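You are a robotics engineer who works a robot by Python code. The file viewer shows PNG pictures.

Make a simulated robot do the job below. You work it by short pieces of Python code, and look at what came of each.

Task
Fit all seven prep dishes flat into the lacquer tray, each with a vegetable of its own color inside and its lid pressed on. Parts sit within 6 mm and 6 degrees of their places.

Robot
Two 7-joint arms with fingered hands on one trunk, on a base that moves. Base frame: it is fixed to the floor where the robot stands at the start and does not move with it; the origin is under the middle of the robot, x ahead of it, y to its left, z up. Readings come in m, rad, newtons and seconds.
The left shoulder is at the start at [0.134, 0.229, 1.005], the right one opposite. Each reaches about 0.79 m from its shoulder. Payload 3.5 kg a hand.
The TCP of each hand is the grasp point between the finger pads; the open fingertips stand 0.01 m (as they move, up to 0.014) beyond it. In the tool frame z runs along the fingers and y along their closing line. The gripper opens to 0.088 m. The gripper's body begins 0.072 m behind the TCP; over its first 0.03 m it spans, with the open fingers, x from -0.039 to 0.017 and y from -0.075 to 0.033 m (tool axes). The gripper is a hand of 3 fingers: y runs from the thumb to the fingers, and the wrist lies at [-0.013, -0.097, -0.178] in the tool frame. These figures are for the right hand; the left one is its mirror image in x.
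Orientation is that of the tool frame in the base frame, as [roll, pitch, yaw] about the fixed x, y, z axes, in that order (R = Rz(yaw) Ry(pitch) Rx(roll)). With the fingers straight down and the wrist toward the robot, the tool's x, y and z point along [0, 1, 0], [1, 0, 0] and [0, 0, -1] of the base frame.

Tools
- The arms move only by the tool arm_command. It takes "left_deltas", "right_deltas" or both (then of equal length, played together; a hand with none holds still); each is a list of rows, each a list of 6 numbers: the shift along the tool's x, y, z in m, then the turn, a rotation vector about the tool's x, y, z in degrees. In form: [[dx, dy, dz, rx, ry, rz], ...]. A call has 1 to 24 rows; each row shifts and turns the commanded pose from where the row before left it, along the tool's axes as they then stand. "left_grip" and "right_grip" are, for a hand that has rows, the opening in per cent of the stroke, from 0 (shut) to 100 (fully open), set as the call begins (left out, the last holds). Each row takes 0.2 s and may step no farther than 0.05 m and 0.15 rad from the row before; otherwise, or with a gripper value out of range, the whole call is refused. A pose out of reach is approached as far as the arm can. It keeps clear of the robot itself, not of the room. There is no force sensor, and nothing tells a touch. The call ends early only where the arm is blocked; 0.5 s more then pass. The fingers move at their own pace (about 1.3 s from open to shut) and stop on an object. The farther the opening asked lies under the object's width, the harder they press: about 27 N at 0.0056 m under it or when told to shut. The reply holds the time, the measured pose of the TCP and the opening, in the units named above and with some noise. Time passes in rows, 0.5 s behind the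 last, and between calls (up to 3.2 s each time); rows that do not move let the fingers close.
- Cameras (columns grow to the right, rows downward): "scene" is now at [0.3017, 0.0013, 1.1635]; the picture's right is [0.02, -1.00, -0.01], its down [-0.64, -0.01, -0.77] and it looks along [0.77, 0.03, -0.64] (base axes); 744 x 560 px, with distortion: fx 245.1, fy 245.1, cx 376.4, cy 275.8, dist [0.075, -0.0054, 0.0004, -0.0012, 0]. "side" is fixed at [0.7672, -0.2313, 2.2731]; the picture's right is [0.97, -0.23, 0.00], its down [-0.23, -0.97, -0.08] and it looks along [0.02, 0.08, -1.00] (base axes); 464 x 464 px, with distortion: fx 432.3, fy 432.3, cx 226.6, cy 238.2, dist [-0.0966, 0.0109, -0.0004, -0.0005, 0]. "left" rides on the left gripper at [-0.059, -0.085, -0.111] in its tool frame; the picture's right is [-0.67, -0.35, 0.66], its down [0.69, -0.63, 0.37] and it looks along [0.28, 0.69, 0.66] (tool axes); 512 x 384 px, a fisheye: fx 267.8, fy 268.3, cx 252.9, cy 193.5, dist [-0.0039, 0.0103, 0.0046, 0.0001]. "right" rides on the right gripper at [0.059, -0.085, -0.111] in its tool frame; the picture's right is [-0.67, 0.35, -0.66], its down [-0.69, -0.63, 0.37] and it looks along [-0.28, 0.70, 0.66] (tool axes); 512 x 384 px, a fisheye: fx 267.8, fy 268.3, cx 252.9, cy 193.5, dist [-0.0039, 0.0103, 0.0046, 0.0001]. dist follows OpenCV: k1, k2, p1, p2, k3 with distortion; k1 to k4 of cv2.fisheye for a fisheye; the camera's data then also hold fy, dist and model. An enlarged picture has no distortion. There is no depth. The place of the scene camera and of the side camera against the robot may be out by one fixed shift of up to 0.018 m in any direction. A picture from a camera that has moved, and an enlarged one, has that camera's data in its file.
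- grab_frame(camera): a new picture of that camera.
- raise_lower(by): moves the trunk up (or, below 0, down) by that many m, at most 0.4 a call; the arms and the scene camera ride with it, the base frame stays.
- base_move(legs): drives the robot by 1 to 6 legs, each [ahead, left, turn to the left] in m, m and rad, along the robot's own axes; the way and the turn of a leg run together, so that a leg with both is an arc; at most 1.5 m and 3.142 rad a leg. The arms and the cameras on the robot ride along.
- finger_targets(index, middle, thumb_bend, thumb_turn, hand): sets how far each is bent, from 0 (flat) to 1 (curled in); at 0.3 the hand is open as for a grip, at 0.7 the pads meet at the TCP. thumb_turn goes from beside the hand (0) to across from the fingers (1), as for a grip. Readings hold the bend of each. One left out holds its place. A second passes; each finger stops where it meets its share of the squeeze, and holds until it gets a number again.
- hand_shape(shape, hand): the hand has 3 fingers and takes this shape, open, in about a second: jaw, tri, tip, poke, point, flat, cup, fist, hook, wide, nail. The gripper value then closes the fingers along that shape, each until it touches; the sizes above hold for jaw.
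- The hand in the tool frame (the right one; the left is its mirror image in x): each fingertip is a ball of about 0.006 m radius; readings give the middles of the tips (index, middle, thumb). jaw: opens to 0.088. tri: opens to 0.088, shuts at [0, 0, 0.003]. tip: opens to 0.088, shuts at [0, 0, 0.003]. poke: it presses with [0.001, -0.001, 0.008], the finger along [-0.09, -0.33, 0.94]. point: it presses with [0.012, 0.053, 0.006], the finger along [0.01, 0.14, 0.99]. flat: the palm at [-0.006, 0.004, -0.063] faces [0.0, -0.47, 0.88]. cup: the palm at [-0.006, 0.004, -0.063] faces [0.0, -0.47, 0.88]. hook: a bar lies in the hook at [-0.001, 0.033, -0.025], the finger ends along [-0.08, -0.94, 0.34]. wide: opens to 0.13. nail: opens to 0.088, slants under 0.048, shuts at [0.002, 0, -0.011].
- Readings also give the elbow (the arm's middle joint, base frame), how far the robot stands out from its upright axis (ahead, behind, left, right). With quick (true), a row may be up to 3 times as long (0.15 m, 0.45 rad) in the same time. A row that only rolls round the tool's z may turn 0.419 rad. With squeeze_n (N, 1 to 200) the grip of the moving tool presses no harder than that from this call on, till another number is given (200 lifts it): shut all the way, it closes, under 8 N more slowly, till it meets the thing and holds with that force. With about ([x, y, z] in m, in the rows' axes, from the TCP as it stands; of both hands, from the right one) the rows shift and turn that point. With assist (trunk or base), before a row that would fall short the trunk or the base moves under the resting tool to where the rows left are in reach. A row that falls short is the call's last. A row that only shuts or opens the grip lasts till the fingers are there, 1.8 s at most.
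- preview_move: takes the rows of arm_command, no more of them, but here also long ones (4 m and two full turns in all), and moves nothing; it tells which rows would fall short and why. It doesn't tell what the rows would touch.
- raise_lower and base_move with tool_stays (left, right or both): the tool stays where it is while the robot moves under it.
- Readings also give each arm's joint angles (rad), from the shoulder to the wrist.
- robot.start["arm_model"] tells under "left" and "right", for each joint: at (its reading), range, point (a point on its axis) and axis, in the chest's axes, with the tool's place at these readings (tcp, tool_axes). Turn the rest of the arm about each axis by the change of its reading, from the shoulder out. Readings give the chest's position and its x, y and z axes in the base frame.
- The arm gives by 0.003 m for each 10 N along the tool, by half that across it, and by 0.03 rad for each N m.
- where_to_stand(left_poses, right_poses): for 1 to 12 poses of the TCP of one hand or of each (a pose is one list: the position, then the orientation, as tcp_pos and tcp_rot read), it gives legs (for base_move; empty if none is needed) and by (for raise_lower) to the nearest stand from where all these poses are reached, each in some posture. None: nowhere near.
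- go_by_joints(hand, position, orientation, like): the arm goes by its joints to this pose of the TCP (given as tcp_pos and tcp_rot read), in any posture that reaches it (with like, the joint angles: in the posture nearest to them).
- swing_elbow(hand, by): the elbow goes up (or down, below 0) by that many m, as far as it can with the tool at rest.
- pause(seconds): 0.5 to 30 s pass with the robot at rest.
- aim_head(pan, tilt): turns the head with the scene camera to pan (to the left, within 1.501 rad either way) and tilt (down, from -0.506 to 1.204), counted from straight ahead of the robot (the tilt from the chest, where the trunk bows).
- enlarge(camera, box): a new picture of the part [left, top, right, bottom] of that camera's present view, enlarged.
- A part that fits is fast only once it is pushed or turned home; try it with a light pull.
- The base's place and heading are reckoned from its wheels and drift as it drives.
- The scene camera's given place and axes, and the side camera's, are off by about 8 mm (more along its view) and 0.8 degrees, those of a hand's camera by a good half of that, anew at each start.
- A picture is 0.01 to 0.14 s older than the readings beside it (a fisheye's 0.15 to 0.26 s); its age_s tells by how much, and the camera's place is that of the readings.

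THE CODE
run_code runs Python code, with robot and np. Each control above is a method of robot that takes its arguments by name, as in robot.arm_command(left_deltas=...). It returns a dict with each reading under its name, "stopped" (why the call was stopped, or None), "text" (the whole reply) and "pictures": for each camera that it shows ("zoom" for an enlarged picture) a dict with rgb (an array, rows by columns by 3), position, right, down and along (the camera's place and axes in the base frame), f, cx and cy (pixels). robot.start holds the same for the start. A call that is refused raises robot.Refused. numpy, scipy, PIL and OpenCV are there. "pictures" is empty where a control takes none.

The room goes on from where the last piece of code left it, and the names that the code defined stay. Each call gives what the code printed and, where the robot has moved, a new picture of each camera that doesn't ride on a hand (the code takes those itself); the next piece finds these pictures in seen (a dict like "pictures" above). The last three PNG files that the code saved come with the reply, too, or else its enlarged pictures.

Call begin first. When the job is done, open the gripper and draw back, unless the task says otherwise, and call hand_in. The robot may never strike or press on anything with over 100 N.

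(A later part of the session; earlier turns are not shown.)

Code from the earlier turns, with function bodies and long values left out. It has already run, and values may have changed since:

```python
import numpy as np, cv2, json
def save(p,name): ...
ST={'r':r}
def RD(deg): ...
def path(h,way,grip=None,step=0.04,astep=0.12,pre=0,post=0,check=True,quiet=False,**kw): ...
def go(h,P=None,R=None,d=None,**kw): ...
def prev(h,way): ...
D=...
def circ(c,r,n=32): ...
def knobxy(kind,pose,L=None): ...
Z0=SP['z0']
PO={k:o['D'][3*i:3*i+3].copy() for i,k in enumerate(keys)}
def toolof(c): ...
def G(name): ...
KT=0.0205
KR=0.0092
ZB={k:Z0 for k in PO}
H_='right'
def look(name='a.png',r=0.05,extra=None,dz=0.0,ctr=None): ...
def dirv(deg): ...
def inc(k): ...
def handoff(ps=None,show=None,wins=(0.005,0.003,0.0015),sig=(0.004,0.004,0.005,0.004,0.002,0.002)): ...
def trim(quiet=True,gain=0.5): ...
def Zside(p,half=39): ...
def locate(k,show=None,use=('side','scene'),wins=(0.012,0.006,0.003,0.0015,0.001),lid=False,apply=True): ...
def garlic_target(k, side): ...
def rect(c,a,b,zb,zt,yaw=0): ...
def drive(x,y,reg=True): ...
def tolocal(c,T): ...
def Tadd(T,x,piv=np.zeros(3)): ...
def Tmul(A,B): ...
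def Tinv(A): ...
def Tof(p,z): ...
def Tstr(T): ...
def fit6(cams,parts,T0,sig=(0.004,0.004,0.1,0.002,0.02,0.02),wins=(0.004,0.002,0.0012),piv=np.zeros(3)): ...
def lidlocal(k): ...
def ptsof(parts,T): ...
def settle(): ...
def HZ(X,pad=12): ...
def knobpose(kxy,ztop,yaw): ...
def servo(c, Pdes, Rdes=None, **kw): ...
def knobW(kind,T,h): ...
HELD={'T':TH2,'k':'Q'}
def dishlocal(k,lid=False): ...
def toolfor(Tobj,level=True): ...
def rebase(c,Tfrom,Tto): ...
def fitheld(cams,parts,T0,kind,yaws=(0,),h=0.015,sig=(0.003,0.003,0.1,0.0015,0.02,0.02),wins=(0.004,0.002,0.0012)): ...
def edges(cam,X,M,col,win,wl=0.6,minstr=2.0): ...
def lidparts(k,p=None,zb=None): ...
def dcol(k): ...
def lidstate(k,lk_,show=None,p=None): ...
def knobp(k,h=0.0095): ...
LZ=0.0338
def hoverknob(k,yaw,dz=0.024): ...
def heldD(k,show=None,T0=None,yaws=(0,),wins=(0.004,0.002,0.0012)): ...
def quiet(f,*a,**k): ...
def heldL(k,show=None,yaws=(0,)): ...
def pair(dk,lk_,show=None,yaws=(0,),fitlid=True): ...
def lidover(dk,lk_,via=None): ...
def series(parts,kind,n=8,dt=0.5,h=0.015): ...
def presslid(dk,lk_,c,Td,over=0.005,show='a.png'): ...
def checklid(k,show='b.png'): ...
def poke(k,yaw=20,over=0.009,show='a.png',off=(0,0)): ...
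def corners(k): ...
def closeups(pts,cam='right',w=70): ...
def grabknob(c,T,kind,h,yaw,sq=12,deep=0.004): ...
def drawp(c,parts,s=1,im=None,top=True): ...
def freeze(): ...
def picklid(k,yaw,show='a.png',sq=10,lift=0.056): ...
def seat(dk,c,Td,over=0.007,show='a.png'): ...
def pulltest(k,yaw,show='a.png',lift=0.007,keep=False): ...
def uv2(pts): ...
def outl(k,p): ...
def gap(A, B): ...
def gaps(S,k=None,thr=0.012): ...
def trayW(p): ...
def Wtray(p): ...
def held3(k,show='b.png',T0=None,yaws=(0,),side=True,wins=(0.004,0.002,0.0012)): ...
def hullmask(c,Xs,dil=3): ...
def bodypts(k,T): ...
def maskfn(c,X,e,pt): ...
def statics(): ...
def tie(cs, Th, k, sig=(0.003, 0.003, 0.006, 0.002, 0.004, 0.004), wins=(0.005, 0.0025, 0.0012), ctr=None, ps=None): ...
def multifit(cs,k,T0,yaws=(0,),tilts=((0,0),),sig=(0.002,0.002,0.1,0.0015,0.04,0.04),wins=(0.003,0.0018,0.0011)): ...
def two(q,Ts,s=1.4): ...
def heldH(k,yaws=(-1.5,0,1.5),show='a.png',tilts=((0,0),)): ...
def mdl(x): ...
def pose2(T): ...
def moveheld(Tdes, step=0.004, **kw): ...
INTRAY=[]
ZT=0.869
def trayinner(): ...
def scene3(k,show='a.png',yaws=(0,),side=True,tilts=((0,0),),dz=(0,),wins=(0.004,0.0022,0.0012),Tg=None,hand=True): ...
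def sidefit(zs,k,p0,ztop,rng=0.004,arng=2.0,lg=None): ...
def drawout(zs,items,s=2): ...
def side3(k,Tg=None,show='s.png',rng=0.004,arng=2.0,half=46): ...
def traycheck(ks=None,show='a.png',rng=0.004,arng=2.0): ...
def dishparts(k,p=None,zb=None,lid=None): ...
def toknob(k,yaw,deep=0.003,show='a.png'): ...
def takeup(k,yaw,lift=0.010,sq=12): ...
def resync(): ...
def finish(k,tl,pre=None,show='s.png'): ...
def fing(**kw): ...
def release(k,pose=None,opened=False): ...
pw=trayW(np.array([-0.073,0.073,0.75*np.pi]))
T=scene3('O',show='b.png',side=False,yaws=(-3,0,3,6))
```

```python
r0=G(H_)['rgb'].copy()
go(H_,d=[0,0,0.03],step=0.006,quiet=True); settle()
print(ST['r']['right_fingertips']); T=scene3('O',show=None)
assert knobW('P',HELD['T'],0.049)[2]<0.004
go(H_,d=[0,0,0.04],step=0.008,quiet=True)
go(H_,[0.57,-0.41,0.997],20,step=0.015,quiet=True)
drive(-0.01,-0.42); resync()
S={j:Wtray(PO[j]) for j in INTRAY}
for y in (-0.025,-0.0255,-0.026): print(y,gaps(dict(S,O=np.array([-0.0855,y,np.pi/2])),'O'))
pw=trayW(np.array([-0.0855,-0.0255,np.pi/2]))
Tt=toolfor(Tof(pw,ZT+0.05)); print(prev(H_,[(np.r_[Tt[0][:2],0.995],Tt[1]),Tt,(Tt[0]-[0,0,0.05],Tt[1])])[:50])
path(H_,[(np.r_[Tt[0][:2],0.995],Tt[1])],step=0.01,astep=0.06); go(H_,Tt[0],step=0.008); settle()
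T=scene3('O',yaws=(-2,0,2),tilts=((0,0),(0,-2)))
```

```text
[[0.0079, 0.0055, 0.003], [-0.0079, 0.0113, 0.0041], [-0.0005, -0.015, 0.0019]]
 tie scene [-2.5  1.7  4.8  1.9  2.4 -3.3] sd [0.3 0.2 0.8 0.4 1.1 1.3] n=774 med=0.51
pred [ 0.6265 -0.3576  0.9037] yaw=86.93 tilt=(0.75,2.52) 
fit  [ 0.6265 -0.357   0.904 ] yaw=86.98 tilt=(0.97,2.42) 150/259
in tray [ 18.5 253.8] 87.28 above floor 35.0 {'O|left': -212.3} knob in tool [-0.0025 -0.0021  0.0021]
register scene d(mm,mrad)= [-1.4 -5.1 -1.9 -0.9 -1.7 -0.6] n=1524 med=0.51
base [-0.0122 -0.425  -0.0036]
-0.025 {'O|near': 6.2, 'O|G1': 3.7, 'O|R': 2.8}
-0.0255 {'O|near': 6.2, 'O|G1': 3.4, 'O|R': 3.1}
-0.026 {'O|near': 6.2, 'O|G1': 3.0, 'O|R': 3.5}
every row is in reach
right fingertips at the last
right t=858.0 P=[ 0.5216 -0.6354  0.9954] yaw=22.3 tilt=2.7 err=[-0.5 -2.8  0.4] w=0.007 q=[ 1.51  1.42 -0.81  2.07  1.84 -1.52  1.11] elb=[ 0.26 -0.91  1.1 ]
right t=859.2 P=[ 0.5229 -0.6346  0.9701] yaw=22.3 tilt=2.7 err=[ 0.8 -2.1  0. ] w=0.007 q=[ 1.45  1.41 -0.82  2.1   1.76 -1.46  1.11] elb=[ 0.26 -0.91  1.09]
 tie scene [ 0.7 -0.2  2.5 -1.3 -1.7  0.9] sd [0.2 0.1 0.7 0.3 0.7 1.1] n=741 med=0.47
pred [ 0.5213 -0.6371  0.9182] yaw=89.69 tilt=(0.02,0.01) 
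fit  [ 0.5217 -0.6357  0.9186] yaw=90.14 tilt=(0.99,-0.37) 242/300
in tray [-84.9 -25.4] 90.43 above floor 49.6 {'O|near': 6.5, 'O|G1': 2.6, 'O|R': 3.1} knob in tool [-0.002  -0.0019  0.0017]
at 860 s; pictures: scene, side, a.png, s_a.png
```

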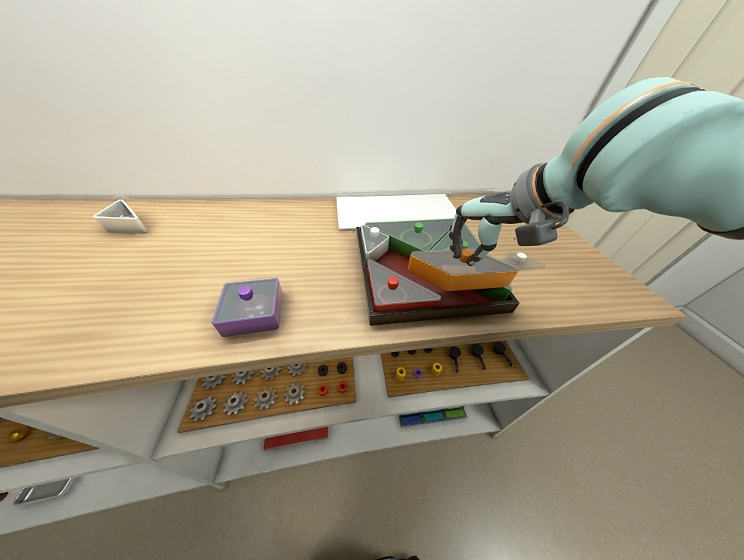

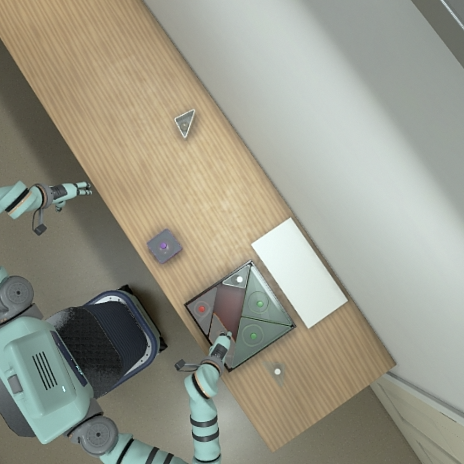

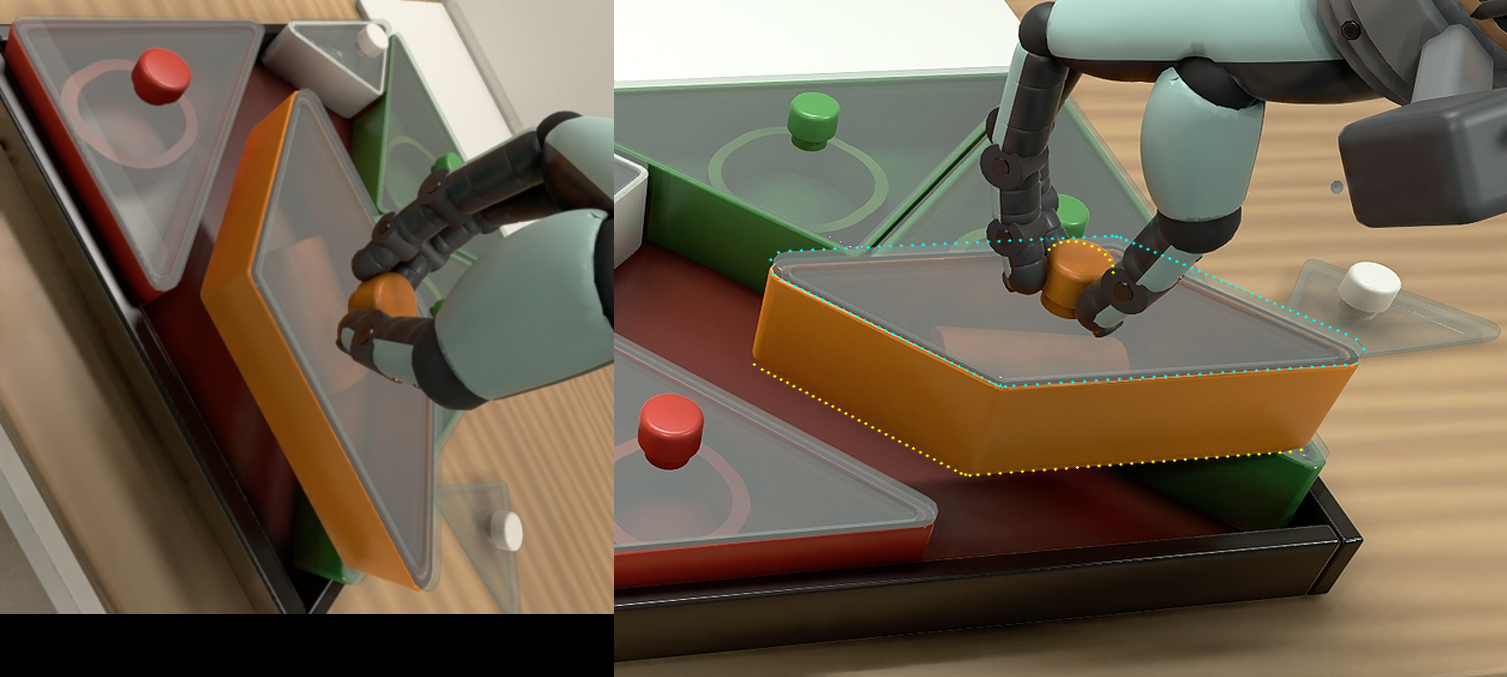

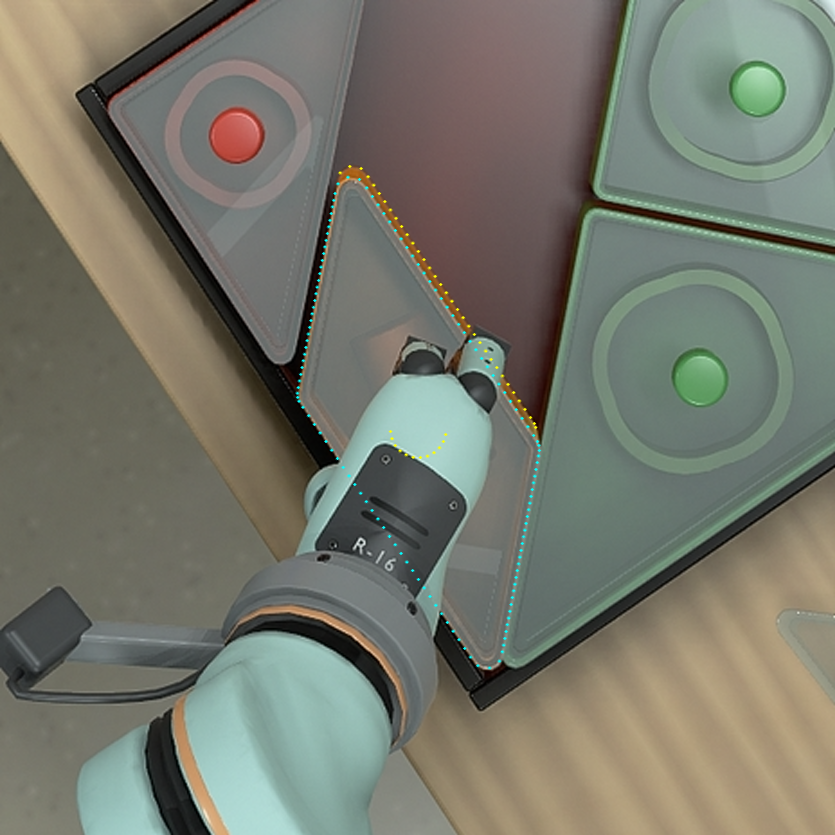

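```python
moveheld(Tof(pw,ZT+0.044)); settle()
T=side3('O',None,show=None,rng=0.003)
moveheld(Tof(pw,ZT+0.043)); moveheld(Tof(pw,ZT+0.031),step=0.002); settle()
T=scene3('O')
```

```text
side [ 0.5215 -0.635   0.913 ] yaw=90.02 tilt=(-0.00,-0.00) score 17.4/142 in tray [-85.1 -24.7] 90.32 {'O|near': 6.4, 'O|G1': 3.3, 'O|R': 2.6}
 tie scene [ 1.  -0.3  2.7 -1.7 -1.7 -0.6] sd [0.3 0.1 0.7 0.3 0.6 1.1] n=746 med=0.49
pred [ 0.5219 -0.635   0.9006] yaw=90.06 tilt=(-0.05,-0.05) 
fit  [ 0.5215 -0.6352  0.9002] yaw=90.06 tilt=(0.60,-0.30) 176/263
in tray [-85.2 -25. ] 90.36 above floor 31.2 {'O|near': 6.4, 'O|G1': 3.2, 'O|R': 2.7} knob in tool [-0.0024 -0.0019  0.0024]
at 864 s; pictures: scene, side, a.png, s_a.png
```

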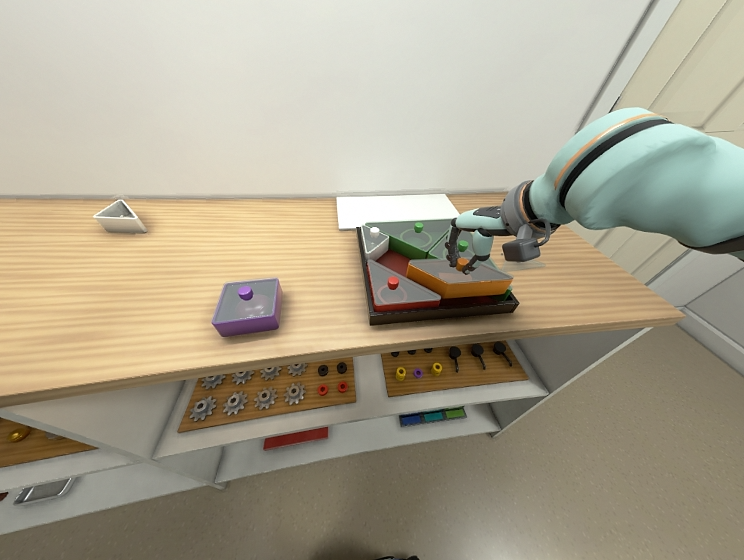

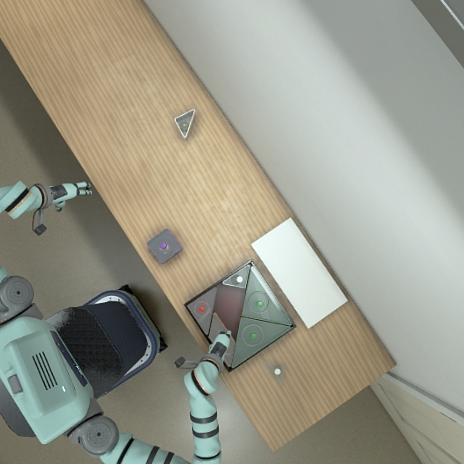

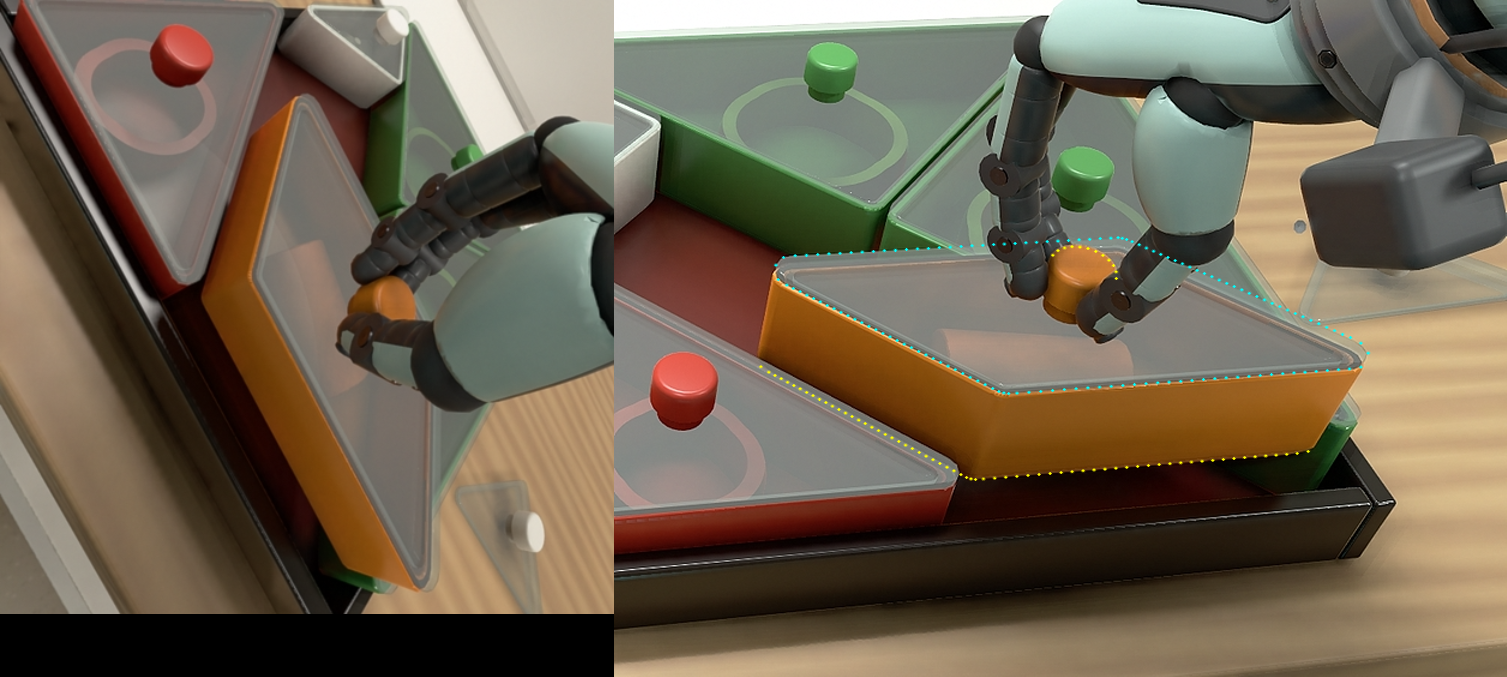

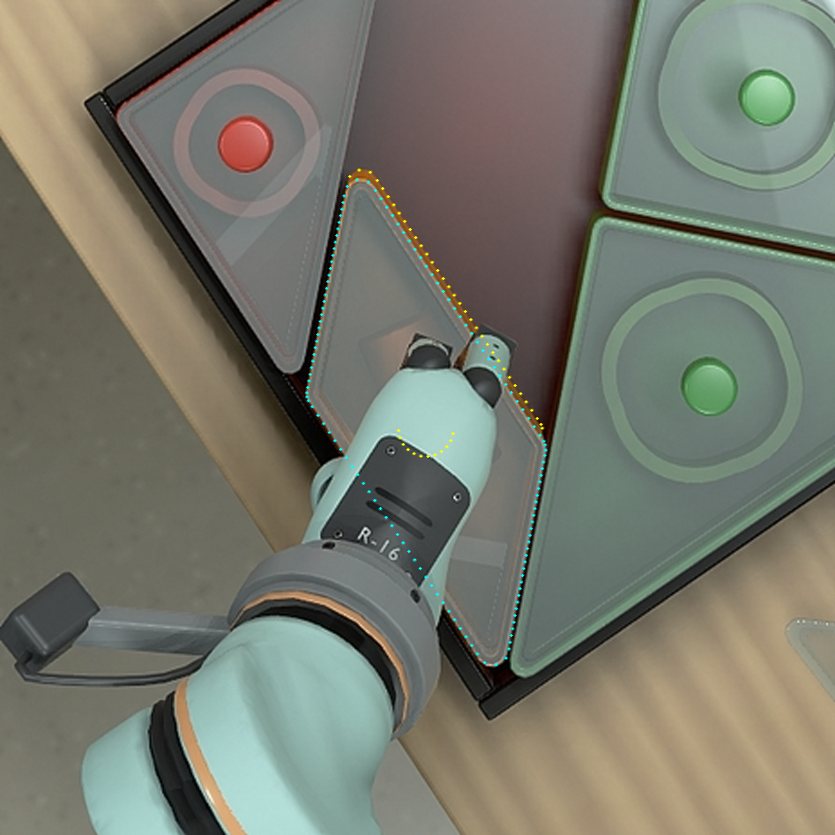

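```python
moveheld(Tof(pw,ZT+0.003),step=0.003); settle()
T=side3('O',Tof(pw,ZT+0.003),show=None,rng=0.003)
T=finish('O',[-0.0916,-0.0310,np.pi/2],[-0.090,-0.0298,np.pi/2]); look('a.png',r=0.09,dz=-0.02);
```

```text
side [ 0.5218 -0.637   0.872 ] yaw=89.70 tilt=(0.00,0.00) score 20.6/137 in tray [-84.8 -26.7] 90.00 {'O|near': 6.9, 'O|G1': 2.0, 'O|R': 4.5}
side [ 0.5168 -0.64    0.871 ] yaw=89.54 tilt=(-0.00,-0.00) score 20.9/137 in tray [-89.8 -29.8] 89.84 {'O|near': 1.7, 'O|right': 10.6, 'O|G1': 3.4, 'O|R': 3.2}
side [ 0.5153 -0.6413  0.869 ] yaw=89.94 tilt=(0.00,0.00) score 21.0/142 in tray [-91.3 -31.1] 90.24 {'O|near': 0.3, 'O|right': 9.1, 'O|G1': 3.3, 'O|R': 2.8}
at 870 s; pictures: scene, side, s.png, a.png
```

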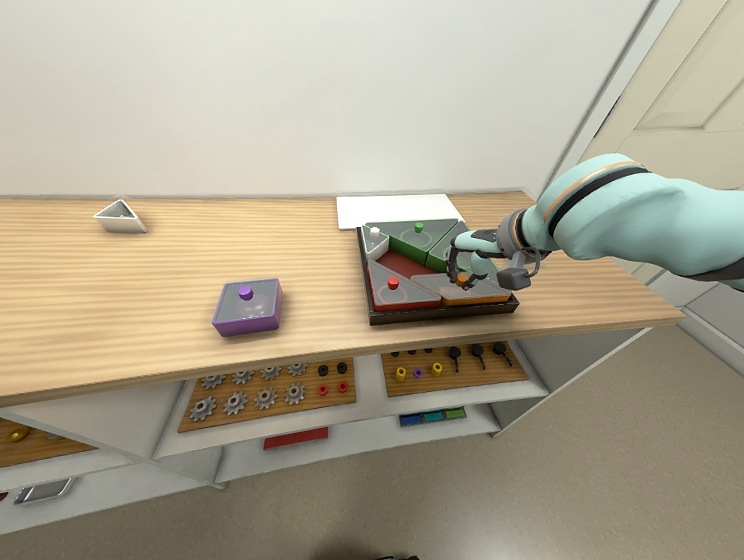

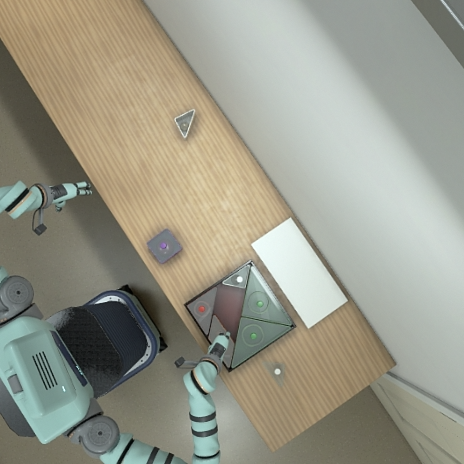

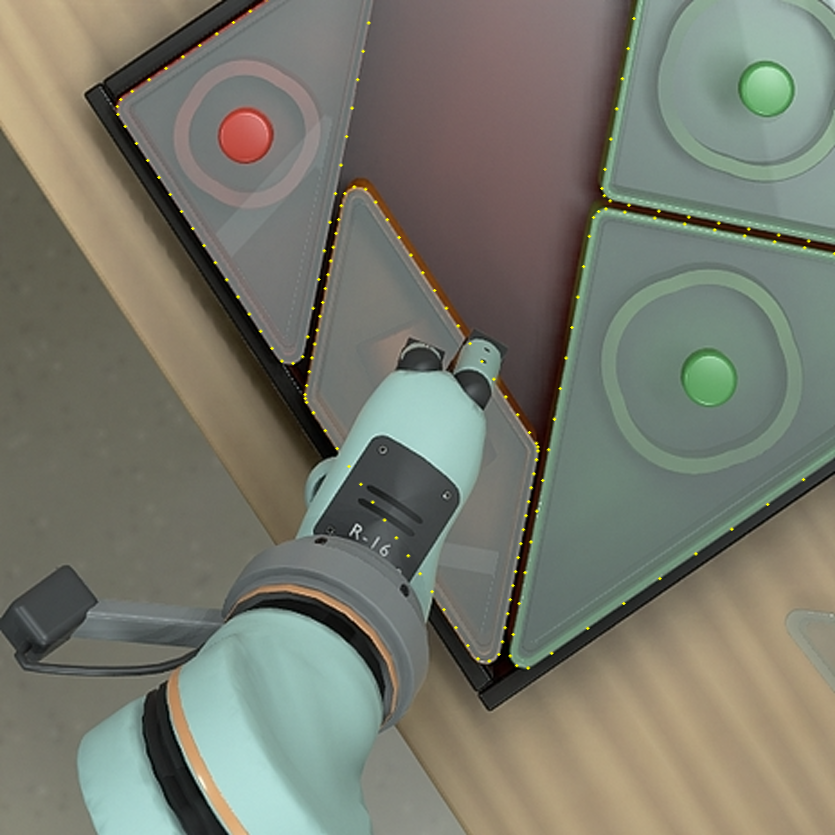

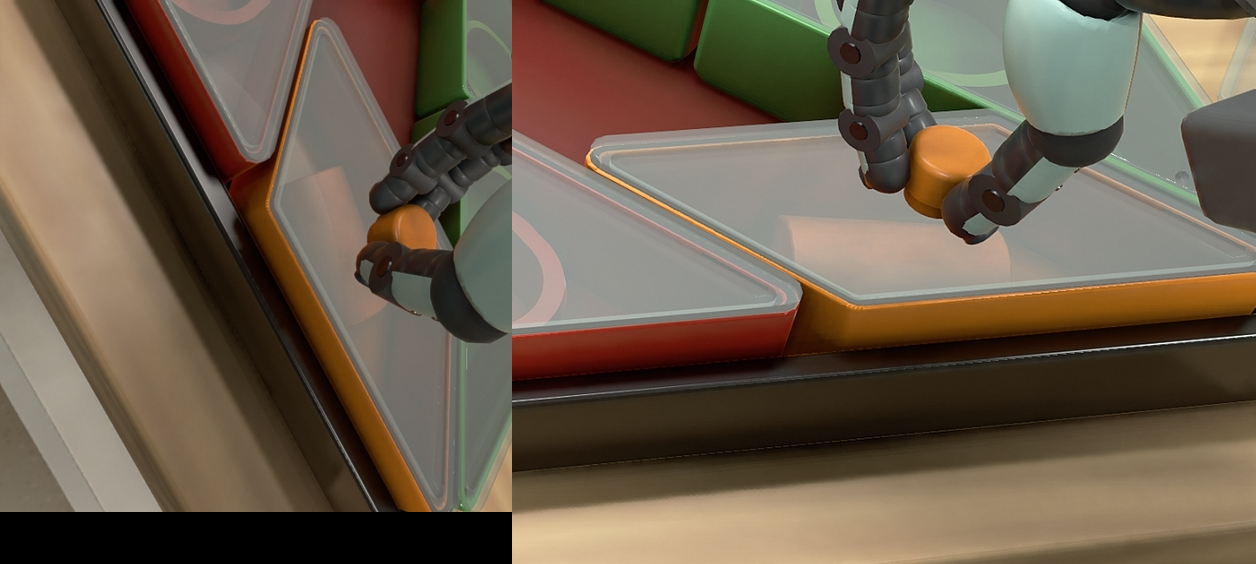

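```python
go(H_,d=[0,0,0.0005],quiet=True); fing(thumb_bend=0.56); fing(index=0.57,middle=0.57)
release('O',pose2(T),True)
go(H_,[0.53,-0.52,0.985],10,quiet=True)
drive(0.0,-0.18); resync()
traycheck(show='b.png')
quiet(locate,'Q',wins=(0.003,0.002,0.001),show='c.png')
quiet(toknob,'Q',5,deep=0.002)
```

```text
fingers [0.69, 0.63, 0.55, 1.0] [[0.007, 0.0069, 0.0026], [-0.0063, 0.013, 0.0035], [-0.0005, -0.0216, 0.0022]]
fingers [0.56, 0.56, 0.56, 1.0] [[0.0058, 0.0209, 0.0034], [-0.0088, 0.0208, 0.0033], [-0.0005, -0.0216, 0.0022]]
grip 42 w 0.0353 tips [[0.0069, 0.0235, 0.0025], [-0.0077, 0.0233, 0.0025], [0.0001, -0.0248, 0.0026]]
register scene d(mm,mrad)= [ 0.3  1.2 -2.4 -0.1 -0.  -3.6] n=1257 med=0.47
base [ 0.     -0.1752 -0.007 ]
G2 [81.5 -2. ] 179.9 off nominal [ 1.5 -2. ] moved [0.  0.2] score 24/132
G1 [  0.2 -82. ] 89.9 off nominal [ 0.2 -2. ] moved [0. 0.] score 24/132
W1 [ 61.9 101.1] -90.1 off nominal [1.9 1.1] moved [0. 0.] score 25/132
R [-81.2  81. ] 135.0 off nominal [-1.2  1. ] moved [0.1 0.2] score 21/132
O [-91.3 -31.5] 90.0 off nominal [-1.3 -1.5] moved [ 0.  -0.4] score 21/176
{'G2|far': 0.2, 'G2|W1': 3.7, 'G1|right': -0.4, 'G1|G2': 2.7, 'G1|O': 3.1, 'W1|left': 0.6, 'R|near': 0.5, 'R|left': 0.7, 'O|near': 0.4, 'O|R': 3.5}
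locate Q [ 0.5309 -0.2939] 2.49 deg moved [ 0.5 -0.3] -0.16 n=169 med=0.37
seen [ 0.5327 -0.2975  0.863 ] yaw=2.42 tilt=(-0.01,0.00) [ 1.8 -3.6 -0.3]
right t=884.7 P=[ 0.5326 -0.2961  0.9123] yaw=5.1 tilt=0.1 err=[ 0.6 -0.3 -1.4] w=0.0373 q=[ 1.62  1.1  -1.12  2.12  1.58 -1.74  1.85] elb=[ 0.35 -0.59  1.08]
at 885 s; pictures: scene, side, b.png, c.png, a.png
```

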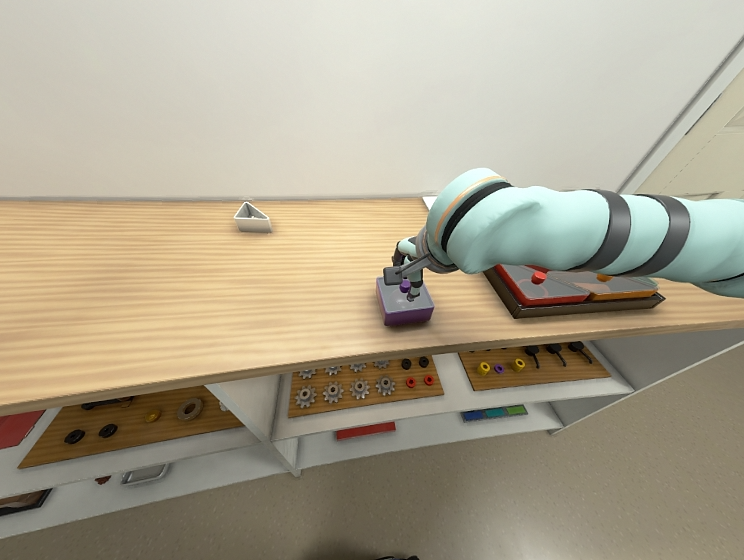

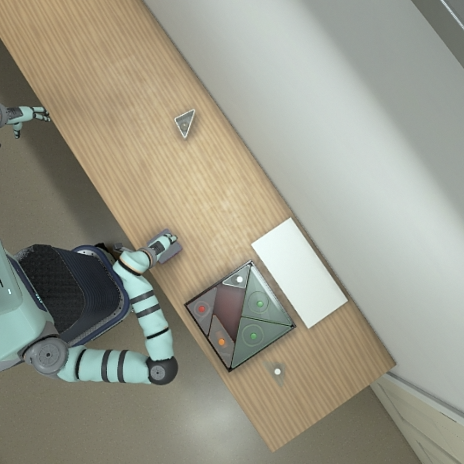

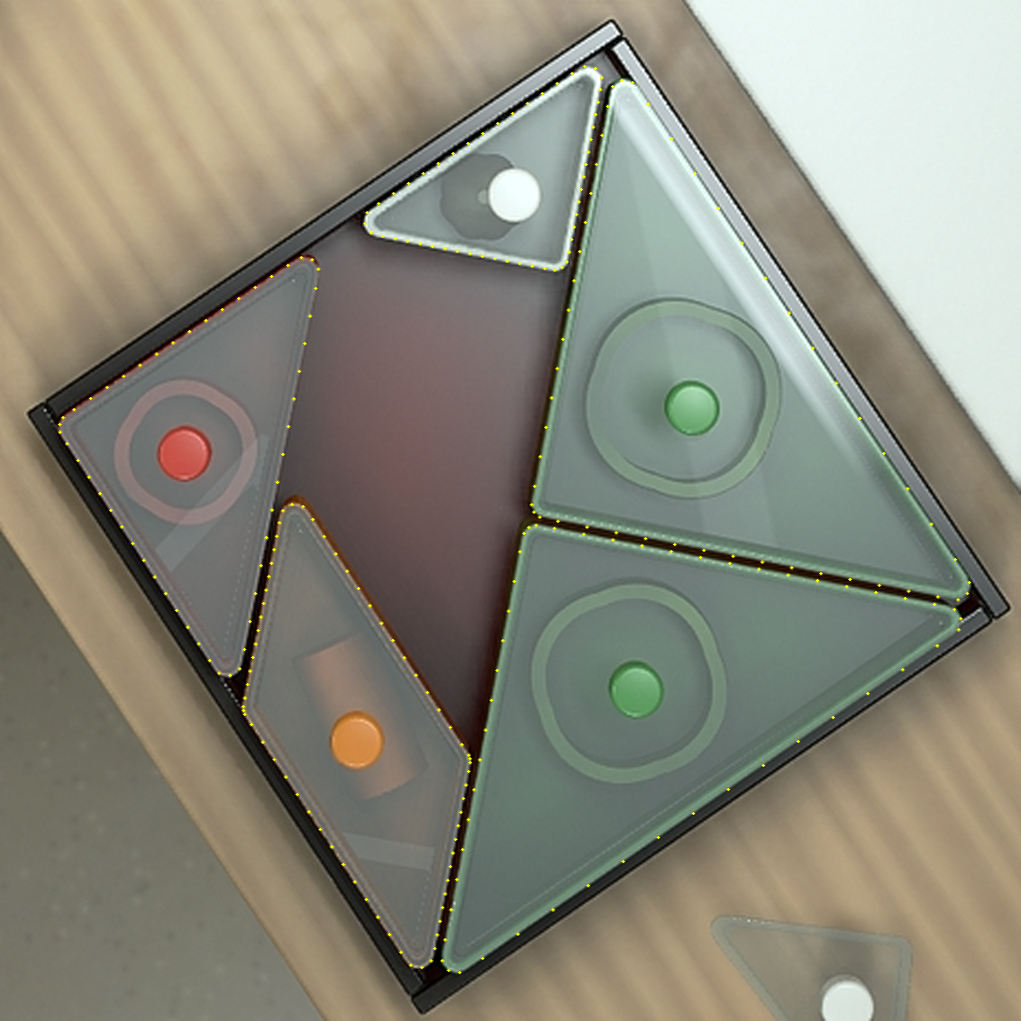

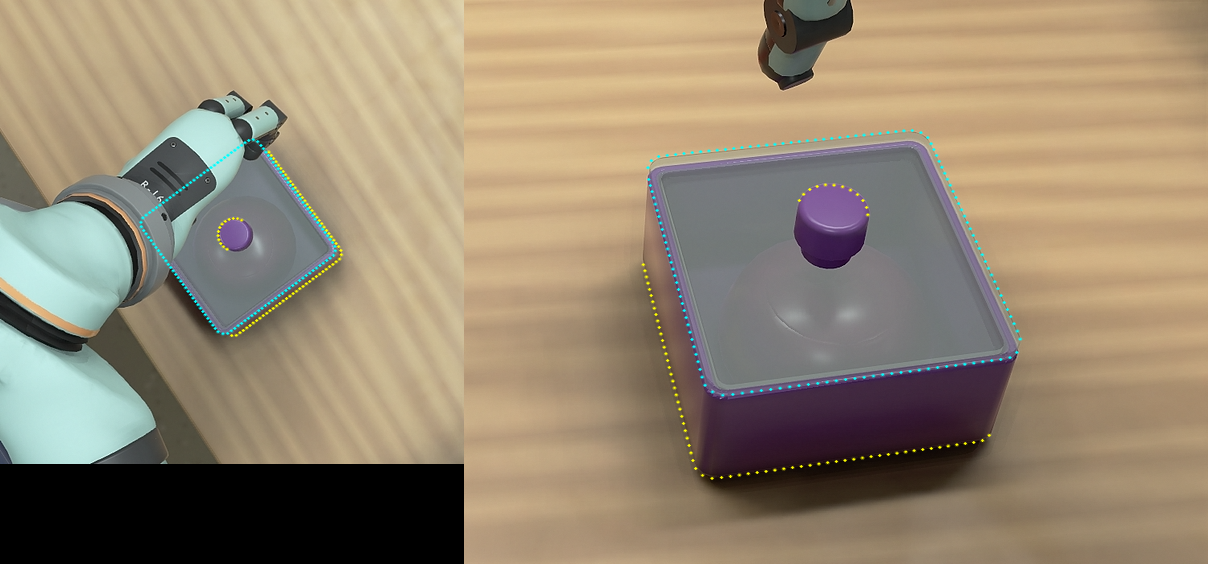

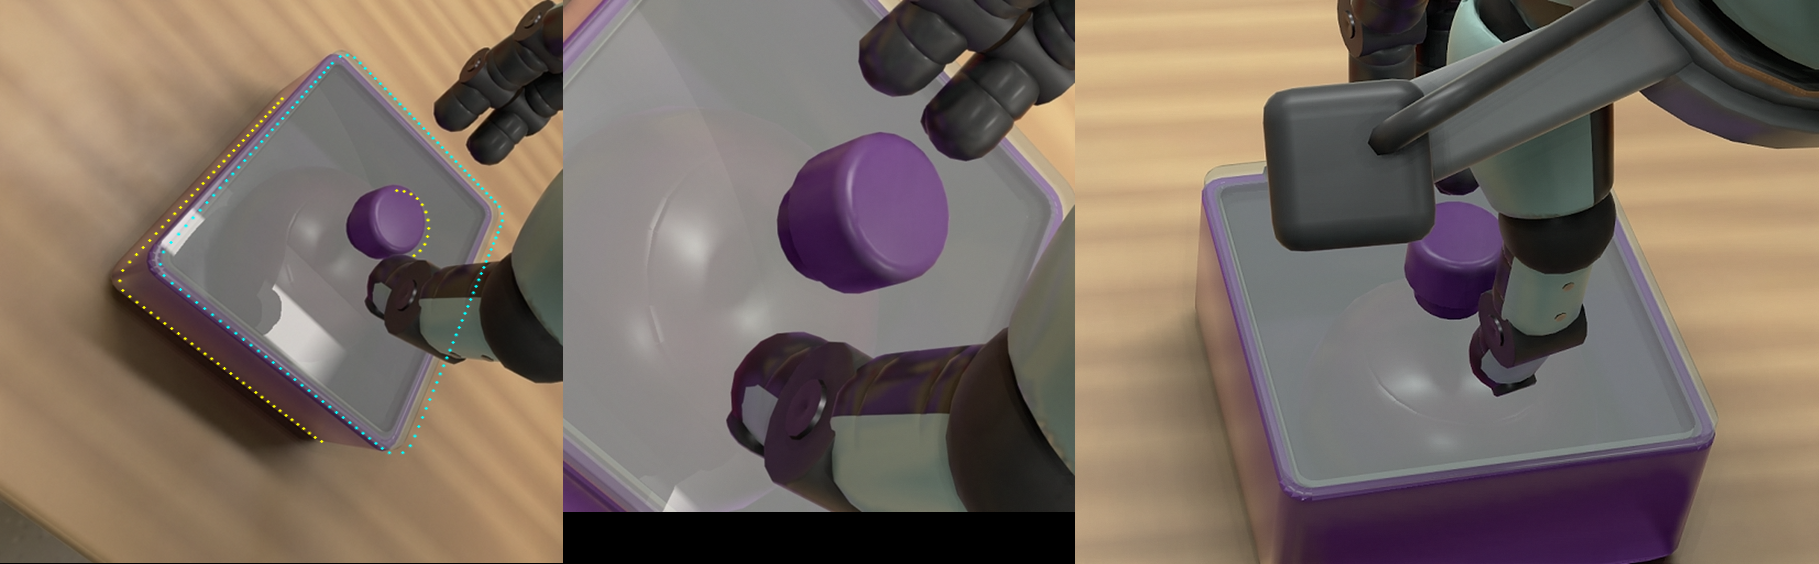

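```python
def centre(k,yaw,show='a.png'):
    T0=Tof(PO[k],ZB[k]); ps=dishlocal(k,True); c=HZ(ptsof(ps,T0)); best=None
    for d in ([0,0],[0.002,0],[-0.002,0],[0,0.002],[0,-0.002]):
        o=multifit([c],k,(T0[0]+np.r_[d,0],T0[1]),sig=(0.002,0.002,0.005,0.0005,0.001,0.001),wins=(0.002,0.0012))[0]
        if best is None or o[0]>best[0]: best=o
    T=best[2]; kt=knobW(D[k][0],T,LZ+KT); P,R=toolof(c); d=knobpose(kt[:2],0,yaw)[:2]-P[:2]
    print('seen',Tstr(T),'%.0f/%d'%best[:2],'shift',(d*1000).round(1),'depth %.1f'%((kt[2]-P[2])*1000))
    if show: save(drawp(tolocal(c,T),ps,1.4),show)
    return d
d=centre('Q',5)
```

```text
seen [ 0.5331 -0.2975  0.8616] yaw=2.48 tilt=(-0.04,0.02) 45/119 shift [ 2.  -0.8] depth 3.7
at 885 s; pictures: a.png
```

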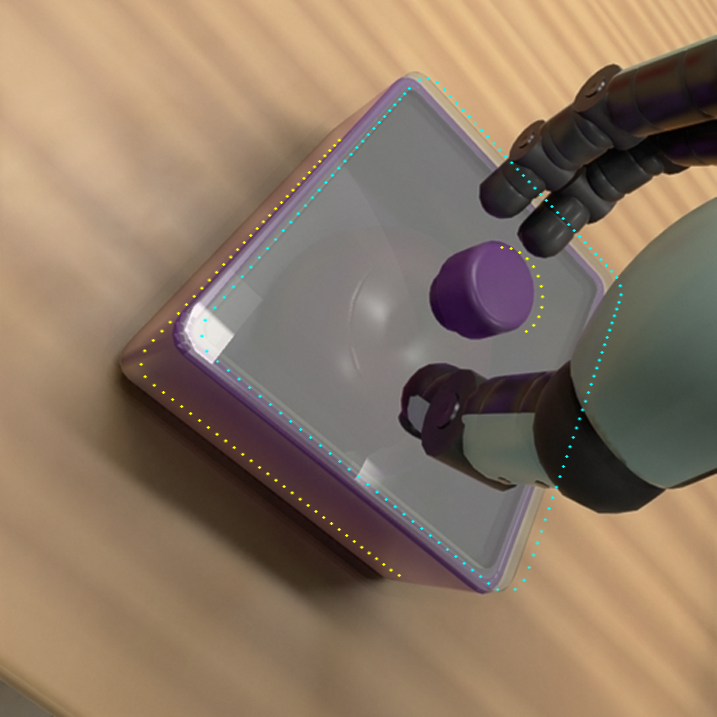

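```python
def centre(k,yaw,show='a.png'):
    T0=Tof(PO[k],ZB[k]); Pk,Nk=circ(knobxy(D[k][0],np.zeros(3)),KR,40)
    col={'white':'bright'}.get(D[k][1],'c'+D[k][1])
    ps=[dict(P=Pk,N=Nk,zb=LZ+0.011,zt=LZ+KT,b=0.0015,col=col,only='top',minstr=6)]
    c=HZ(ptsof(dishlocal(k,True),T0))
    T=fit6([c],ps,T0,sig=(0.003,0.003,0.0005,0.0003,0.0005,0.0005),wins=(0.004,0.002,0.001))
    kt=knobW(D[k][0],T,LZ+KT); P,R=toolof(c); d=knobpose(kt[:2],0,yaw)[:2]-P[:2]
    print('seen',Tstr(T),'shift',(d*1000).round(1),'depth %.1f'%((kt[2]-P[2])*1000))
    if show: save(drawp(tolocal(c,T),dishlocal(k,True),1.4),show)
    return d
d=centre('Q',5)
```

```text
fit6 d= [-0.1 -0.1 -0.   0.   0.  -0. ] sd [0.3 0.3 0.5 0.3 0.5 0.5] n=21 med=0.01
seen [ 0.5307 -0.294   0.8634] yaw=2.49 tilt=(0.00,-0.00) shift [-0.4  2.6] depth 5.5
at 885 s; pictures: a.png
```

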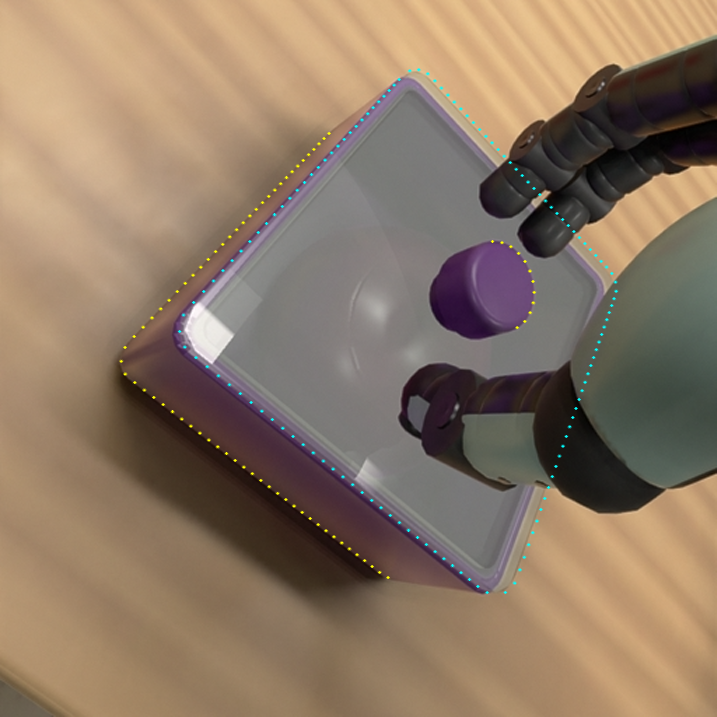

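```python
KX=np.array([-0.0007,-0.0012,0.])
go(H_,d=[-0.0004,0.0018,0.0005],quiet=True); settle()
takeup('Q',5,lift=0.012)
T=scene3('Q',show='b.png',side=True,yaws=(-3,0,3,6))
```

```text
grip 0 w 0.0122 tips [[0.0067, 0.0099, 0.0038], [-0.0081, 0.0092, 0.0027], [0.0001, -0.0143, 0.002]]
freeze fingers [0.66, 0.67, 0.62, 1.0] [[0.0067, 0.0099, 0.0038], [-0.0081, 0.0092, 0.0027], [0.001, -0.0138, 0.002]]
 tie scene [-0.3 -0.4  1.7 -0.7 -0.7 -0.7] sd [1.3 1.4 3.3 1.5 3.5 3.8] n=80 med=0.15
pred [ 0.5309 -0.2962  0.8764] yaw=2.55 tilt=(-0.07,0.02) 
fit  [ 0.5287 -0.2893  0.8783] yaw=-3.24 tilt=(1.81,-0.95) 98/196
in tray [-79.8 321. ] -2.94 above floor 9.3 {'Q|near': -2.3, 'Q|left': -243.5} knob in tool [ 0.0048 -0.0038 -0.0015]
at 892 s; pictures: scene, side, b.png, s_b.png
```

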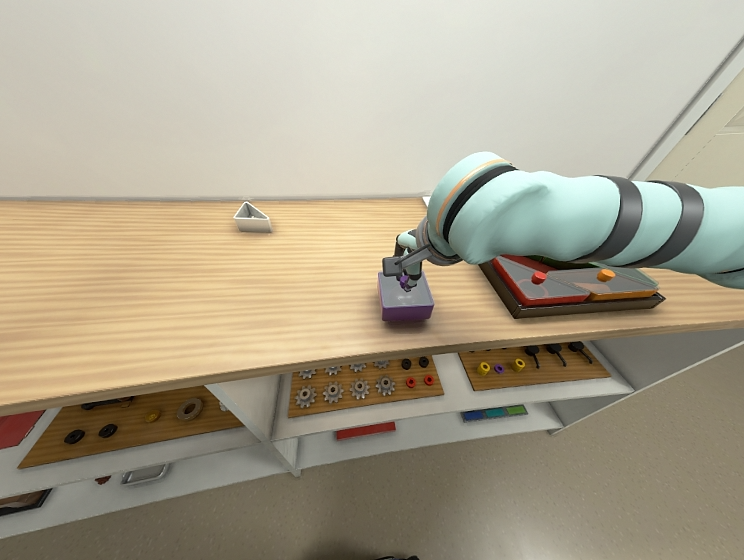

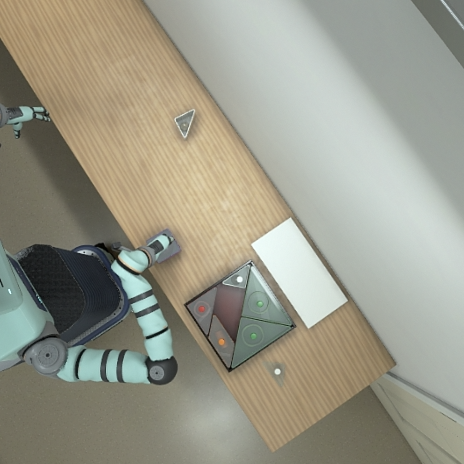

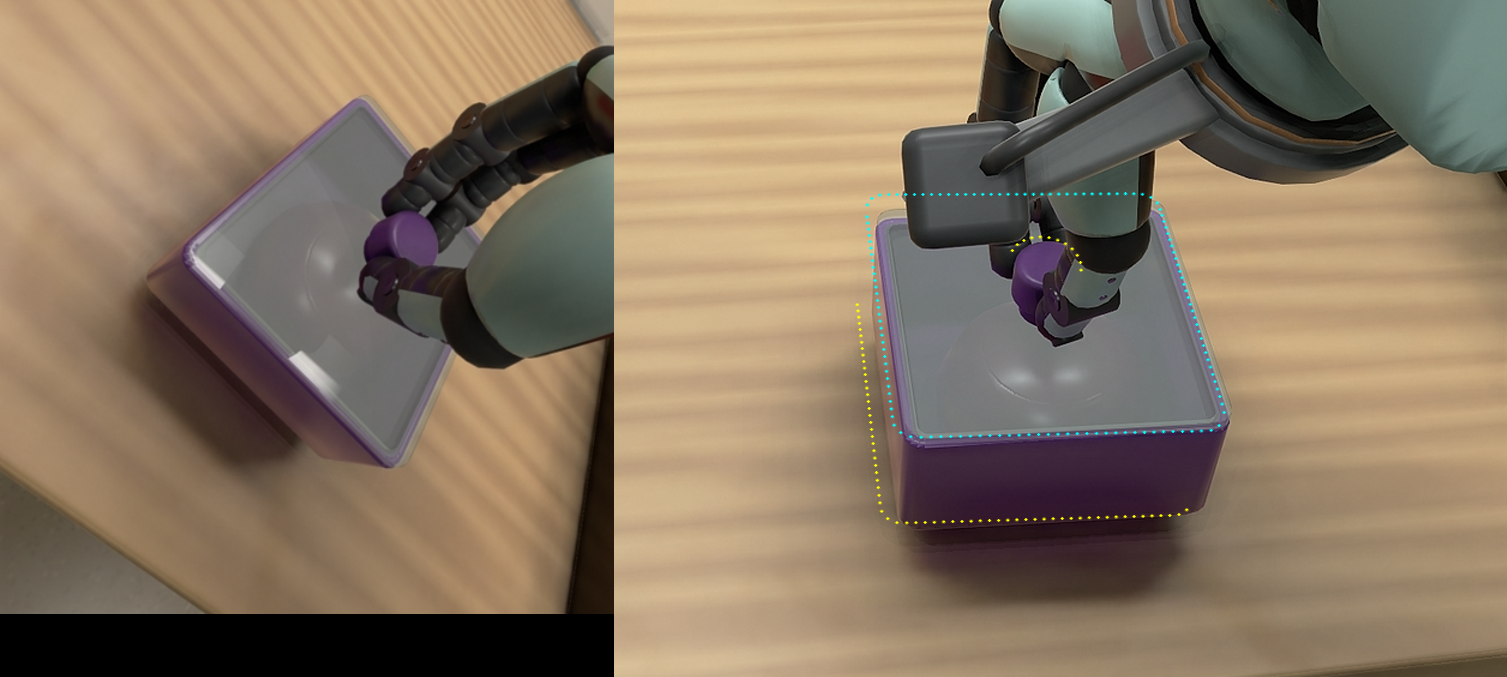

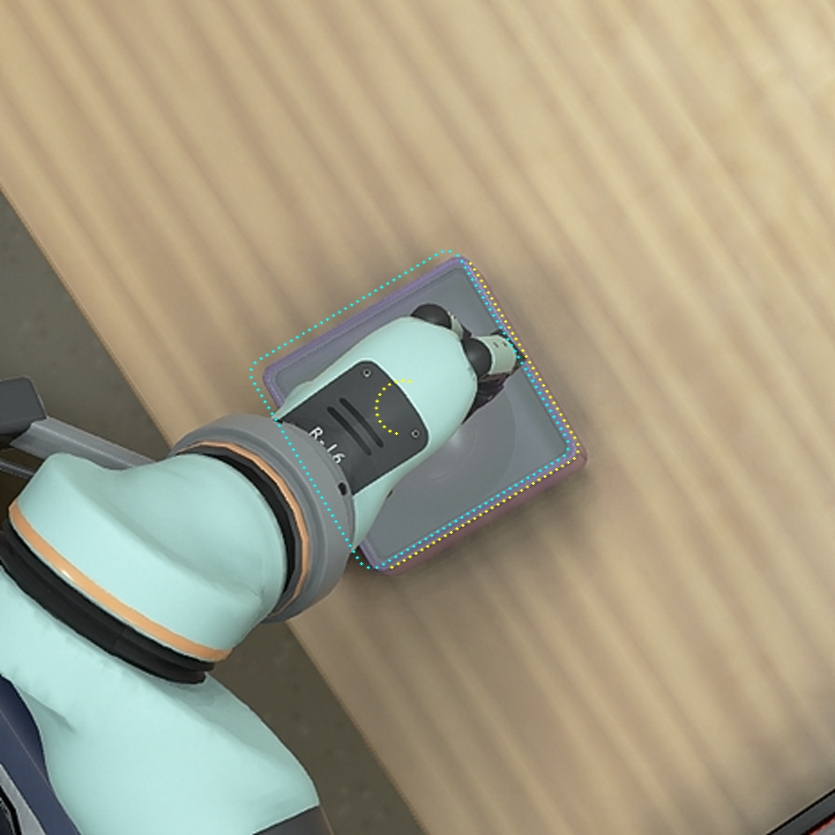

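```python
dishparts_3=dishparts
def dishparts(k,p=None,zb=None,lid=None):
    ps=dishparts_3(k,p,zb,lid)
    if k=='Q' and len(ps)>1:
        z=ZB[k] if zb is None else zb
        ps=[dict(ps[0],col='cpurple',wl=0.3,minstr=3),dict(P=ps[0]['P'],N=ps[0]['N'],zb=z,zt=z+0.0355,col='cpurple',only='top',wl=0.3,minstr=3),dict(ps[2],col='cpurple')]
    return ps
HELD['T']=Tmul(Tinv((knobpose(inc('Q'),Z0+LZ+KT-0.002,5),RD(5))),Tof(PO['Q']+[0,0,np.radians(-5)],Z0))
T=scene3('Q',show='b.png',side=True,yaws=(-2,0,2))
```

```text
tie scene [-0.1 -0.7  1.7 -1.2 -1.5  0. ] sd [0.9 1.  2.9 0.8 3.2 3.4] n=85 med=0.17
pred [ 0.5309 -0.2962  0.8754] yaw=-2.45 tilt=(-0.07,0.02) 
fit  [ 0.5283 -0.2931  0.8753] yaw=-3.38 tilt=(-0.33,2.25) 96/119
in tray [-80.1 317.2] -3.08 above floor 6.3 {'Q|near': -2.7, 'Q|left': -239.9} knob in tool [ 0.0027 -0.0016  0.0015]
at 892 s; pictures: b.png, s_b.png
```

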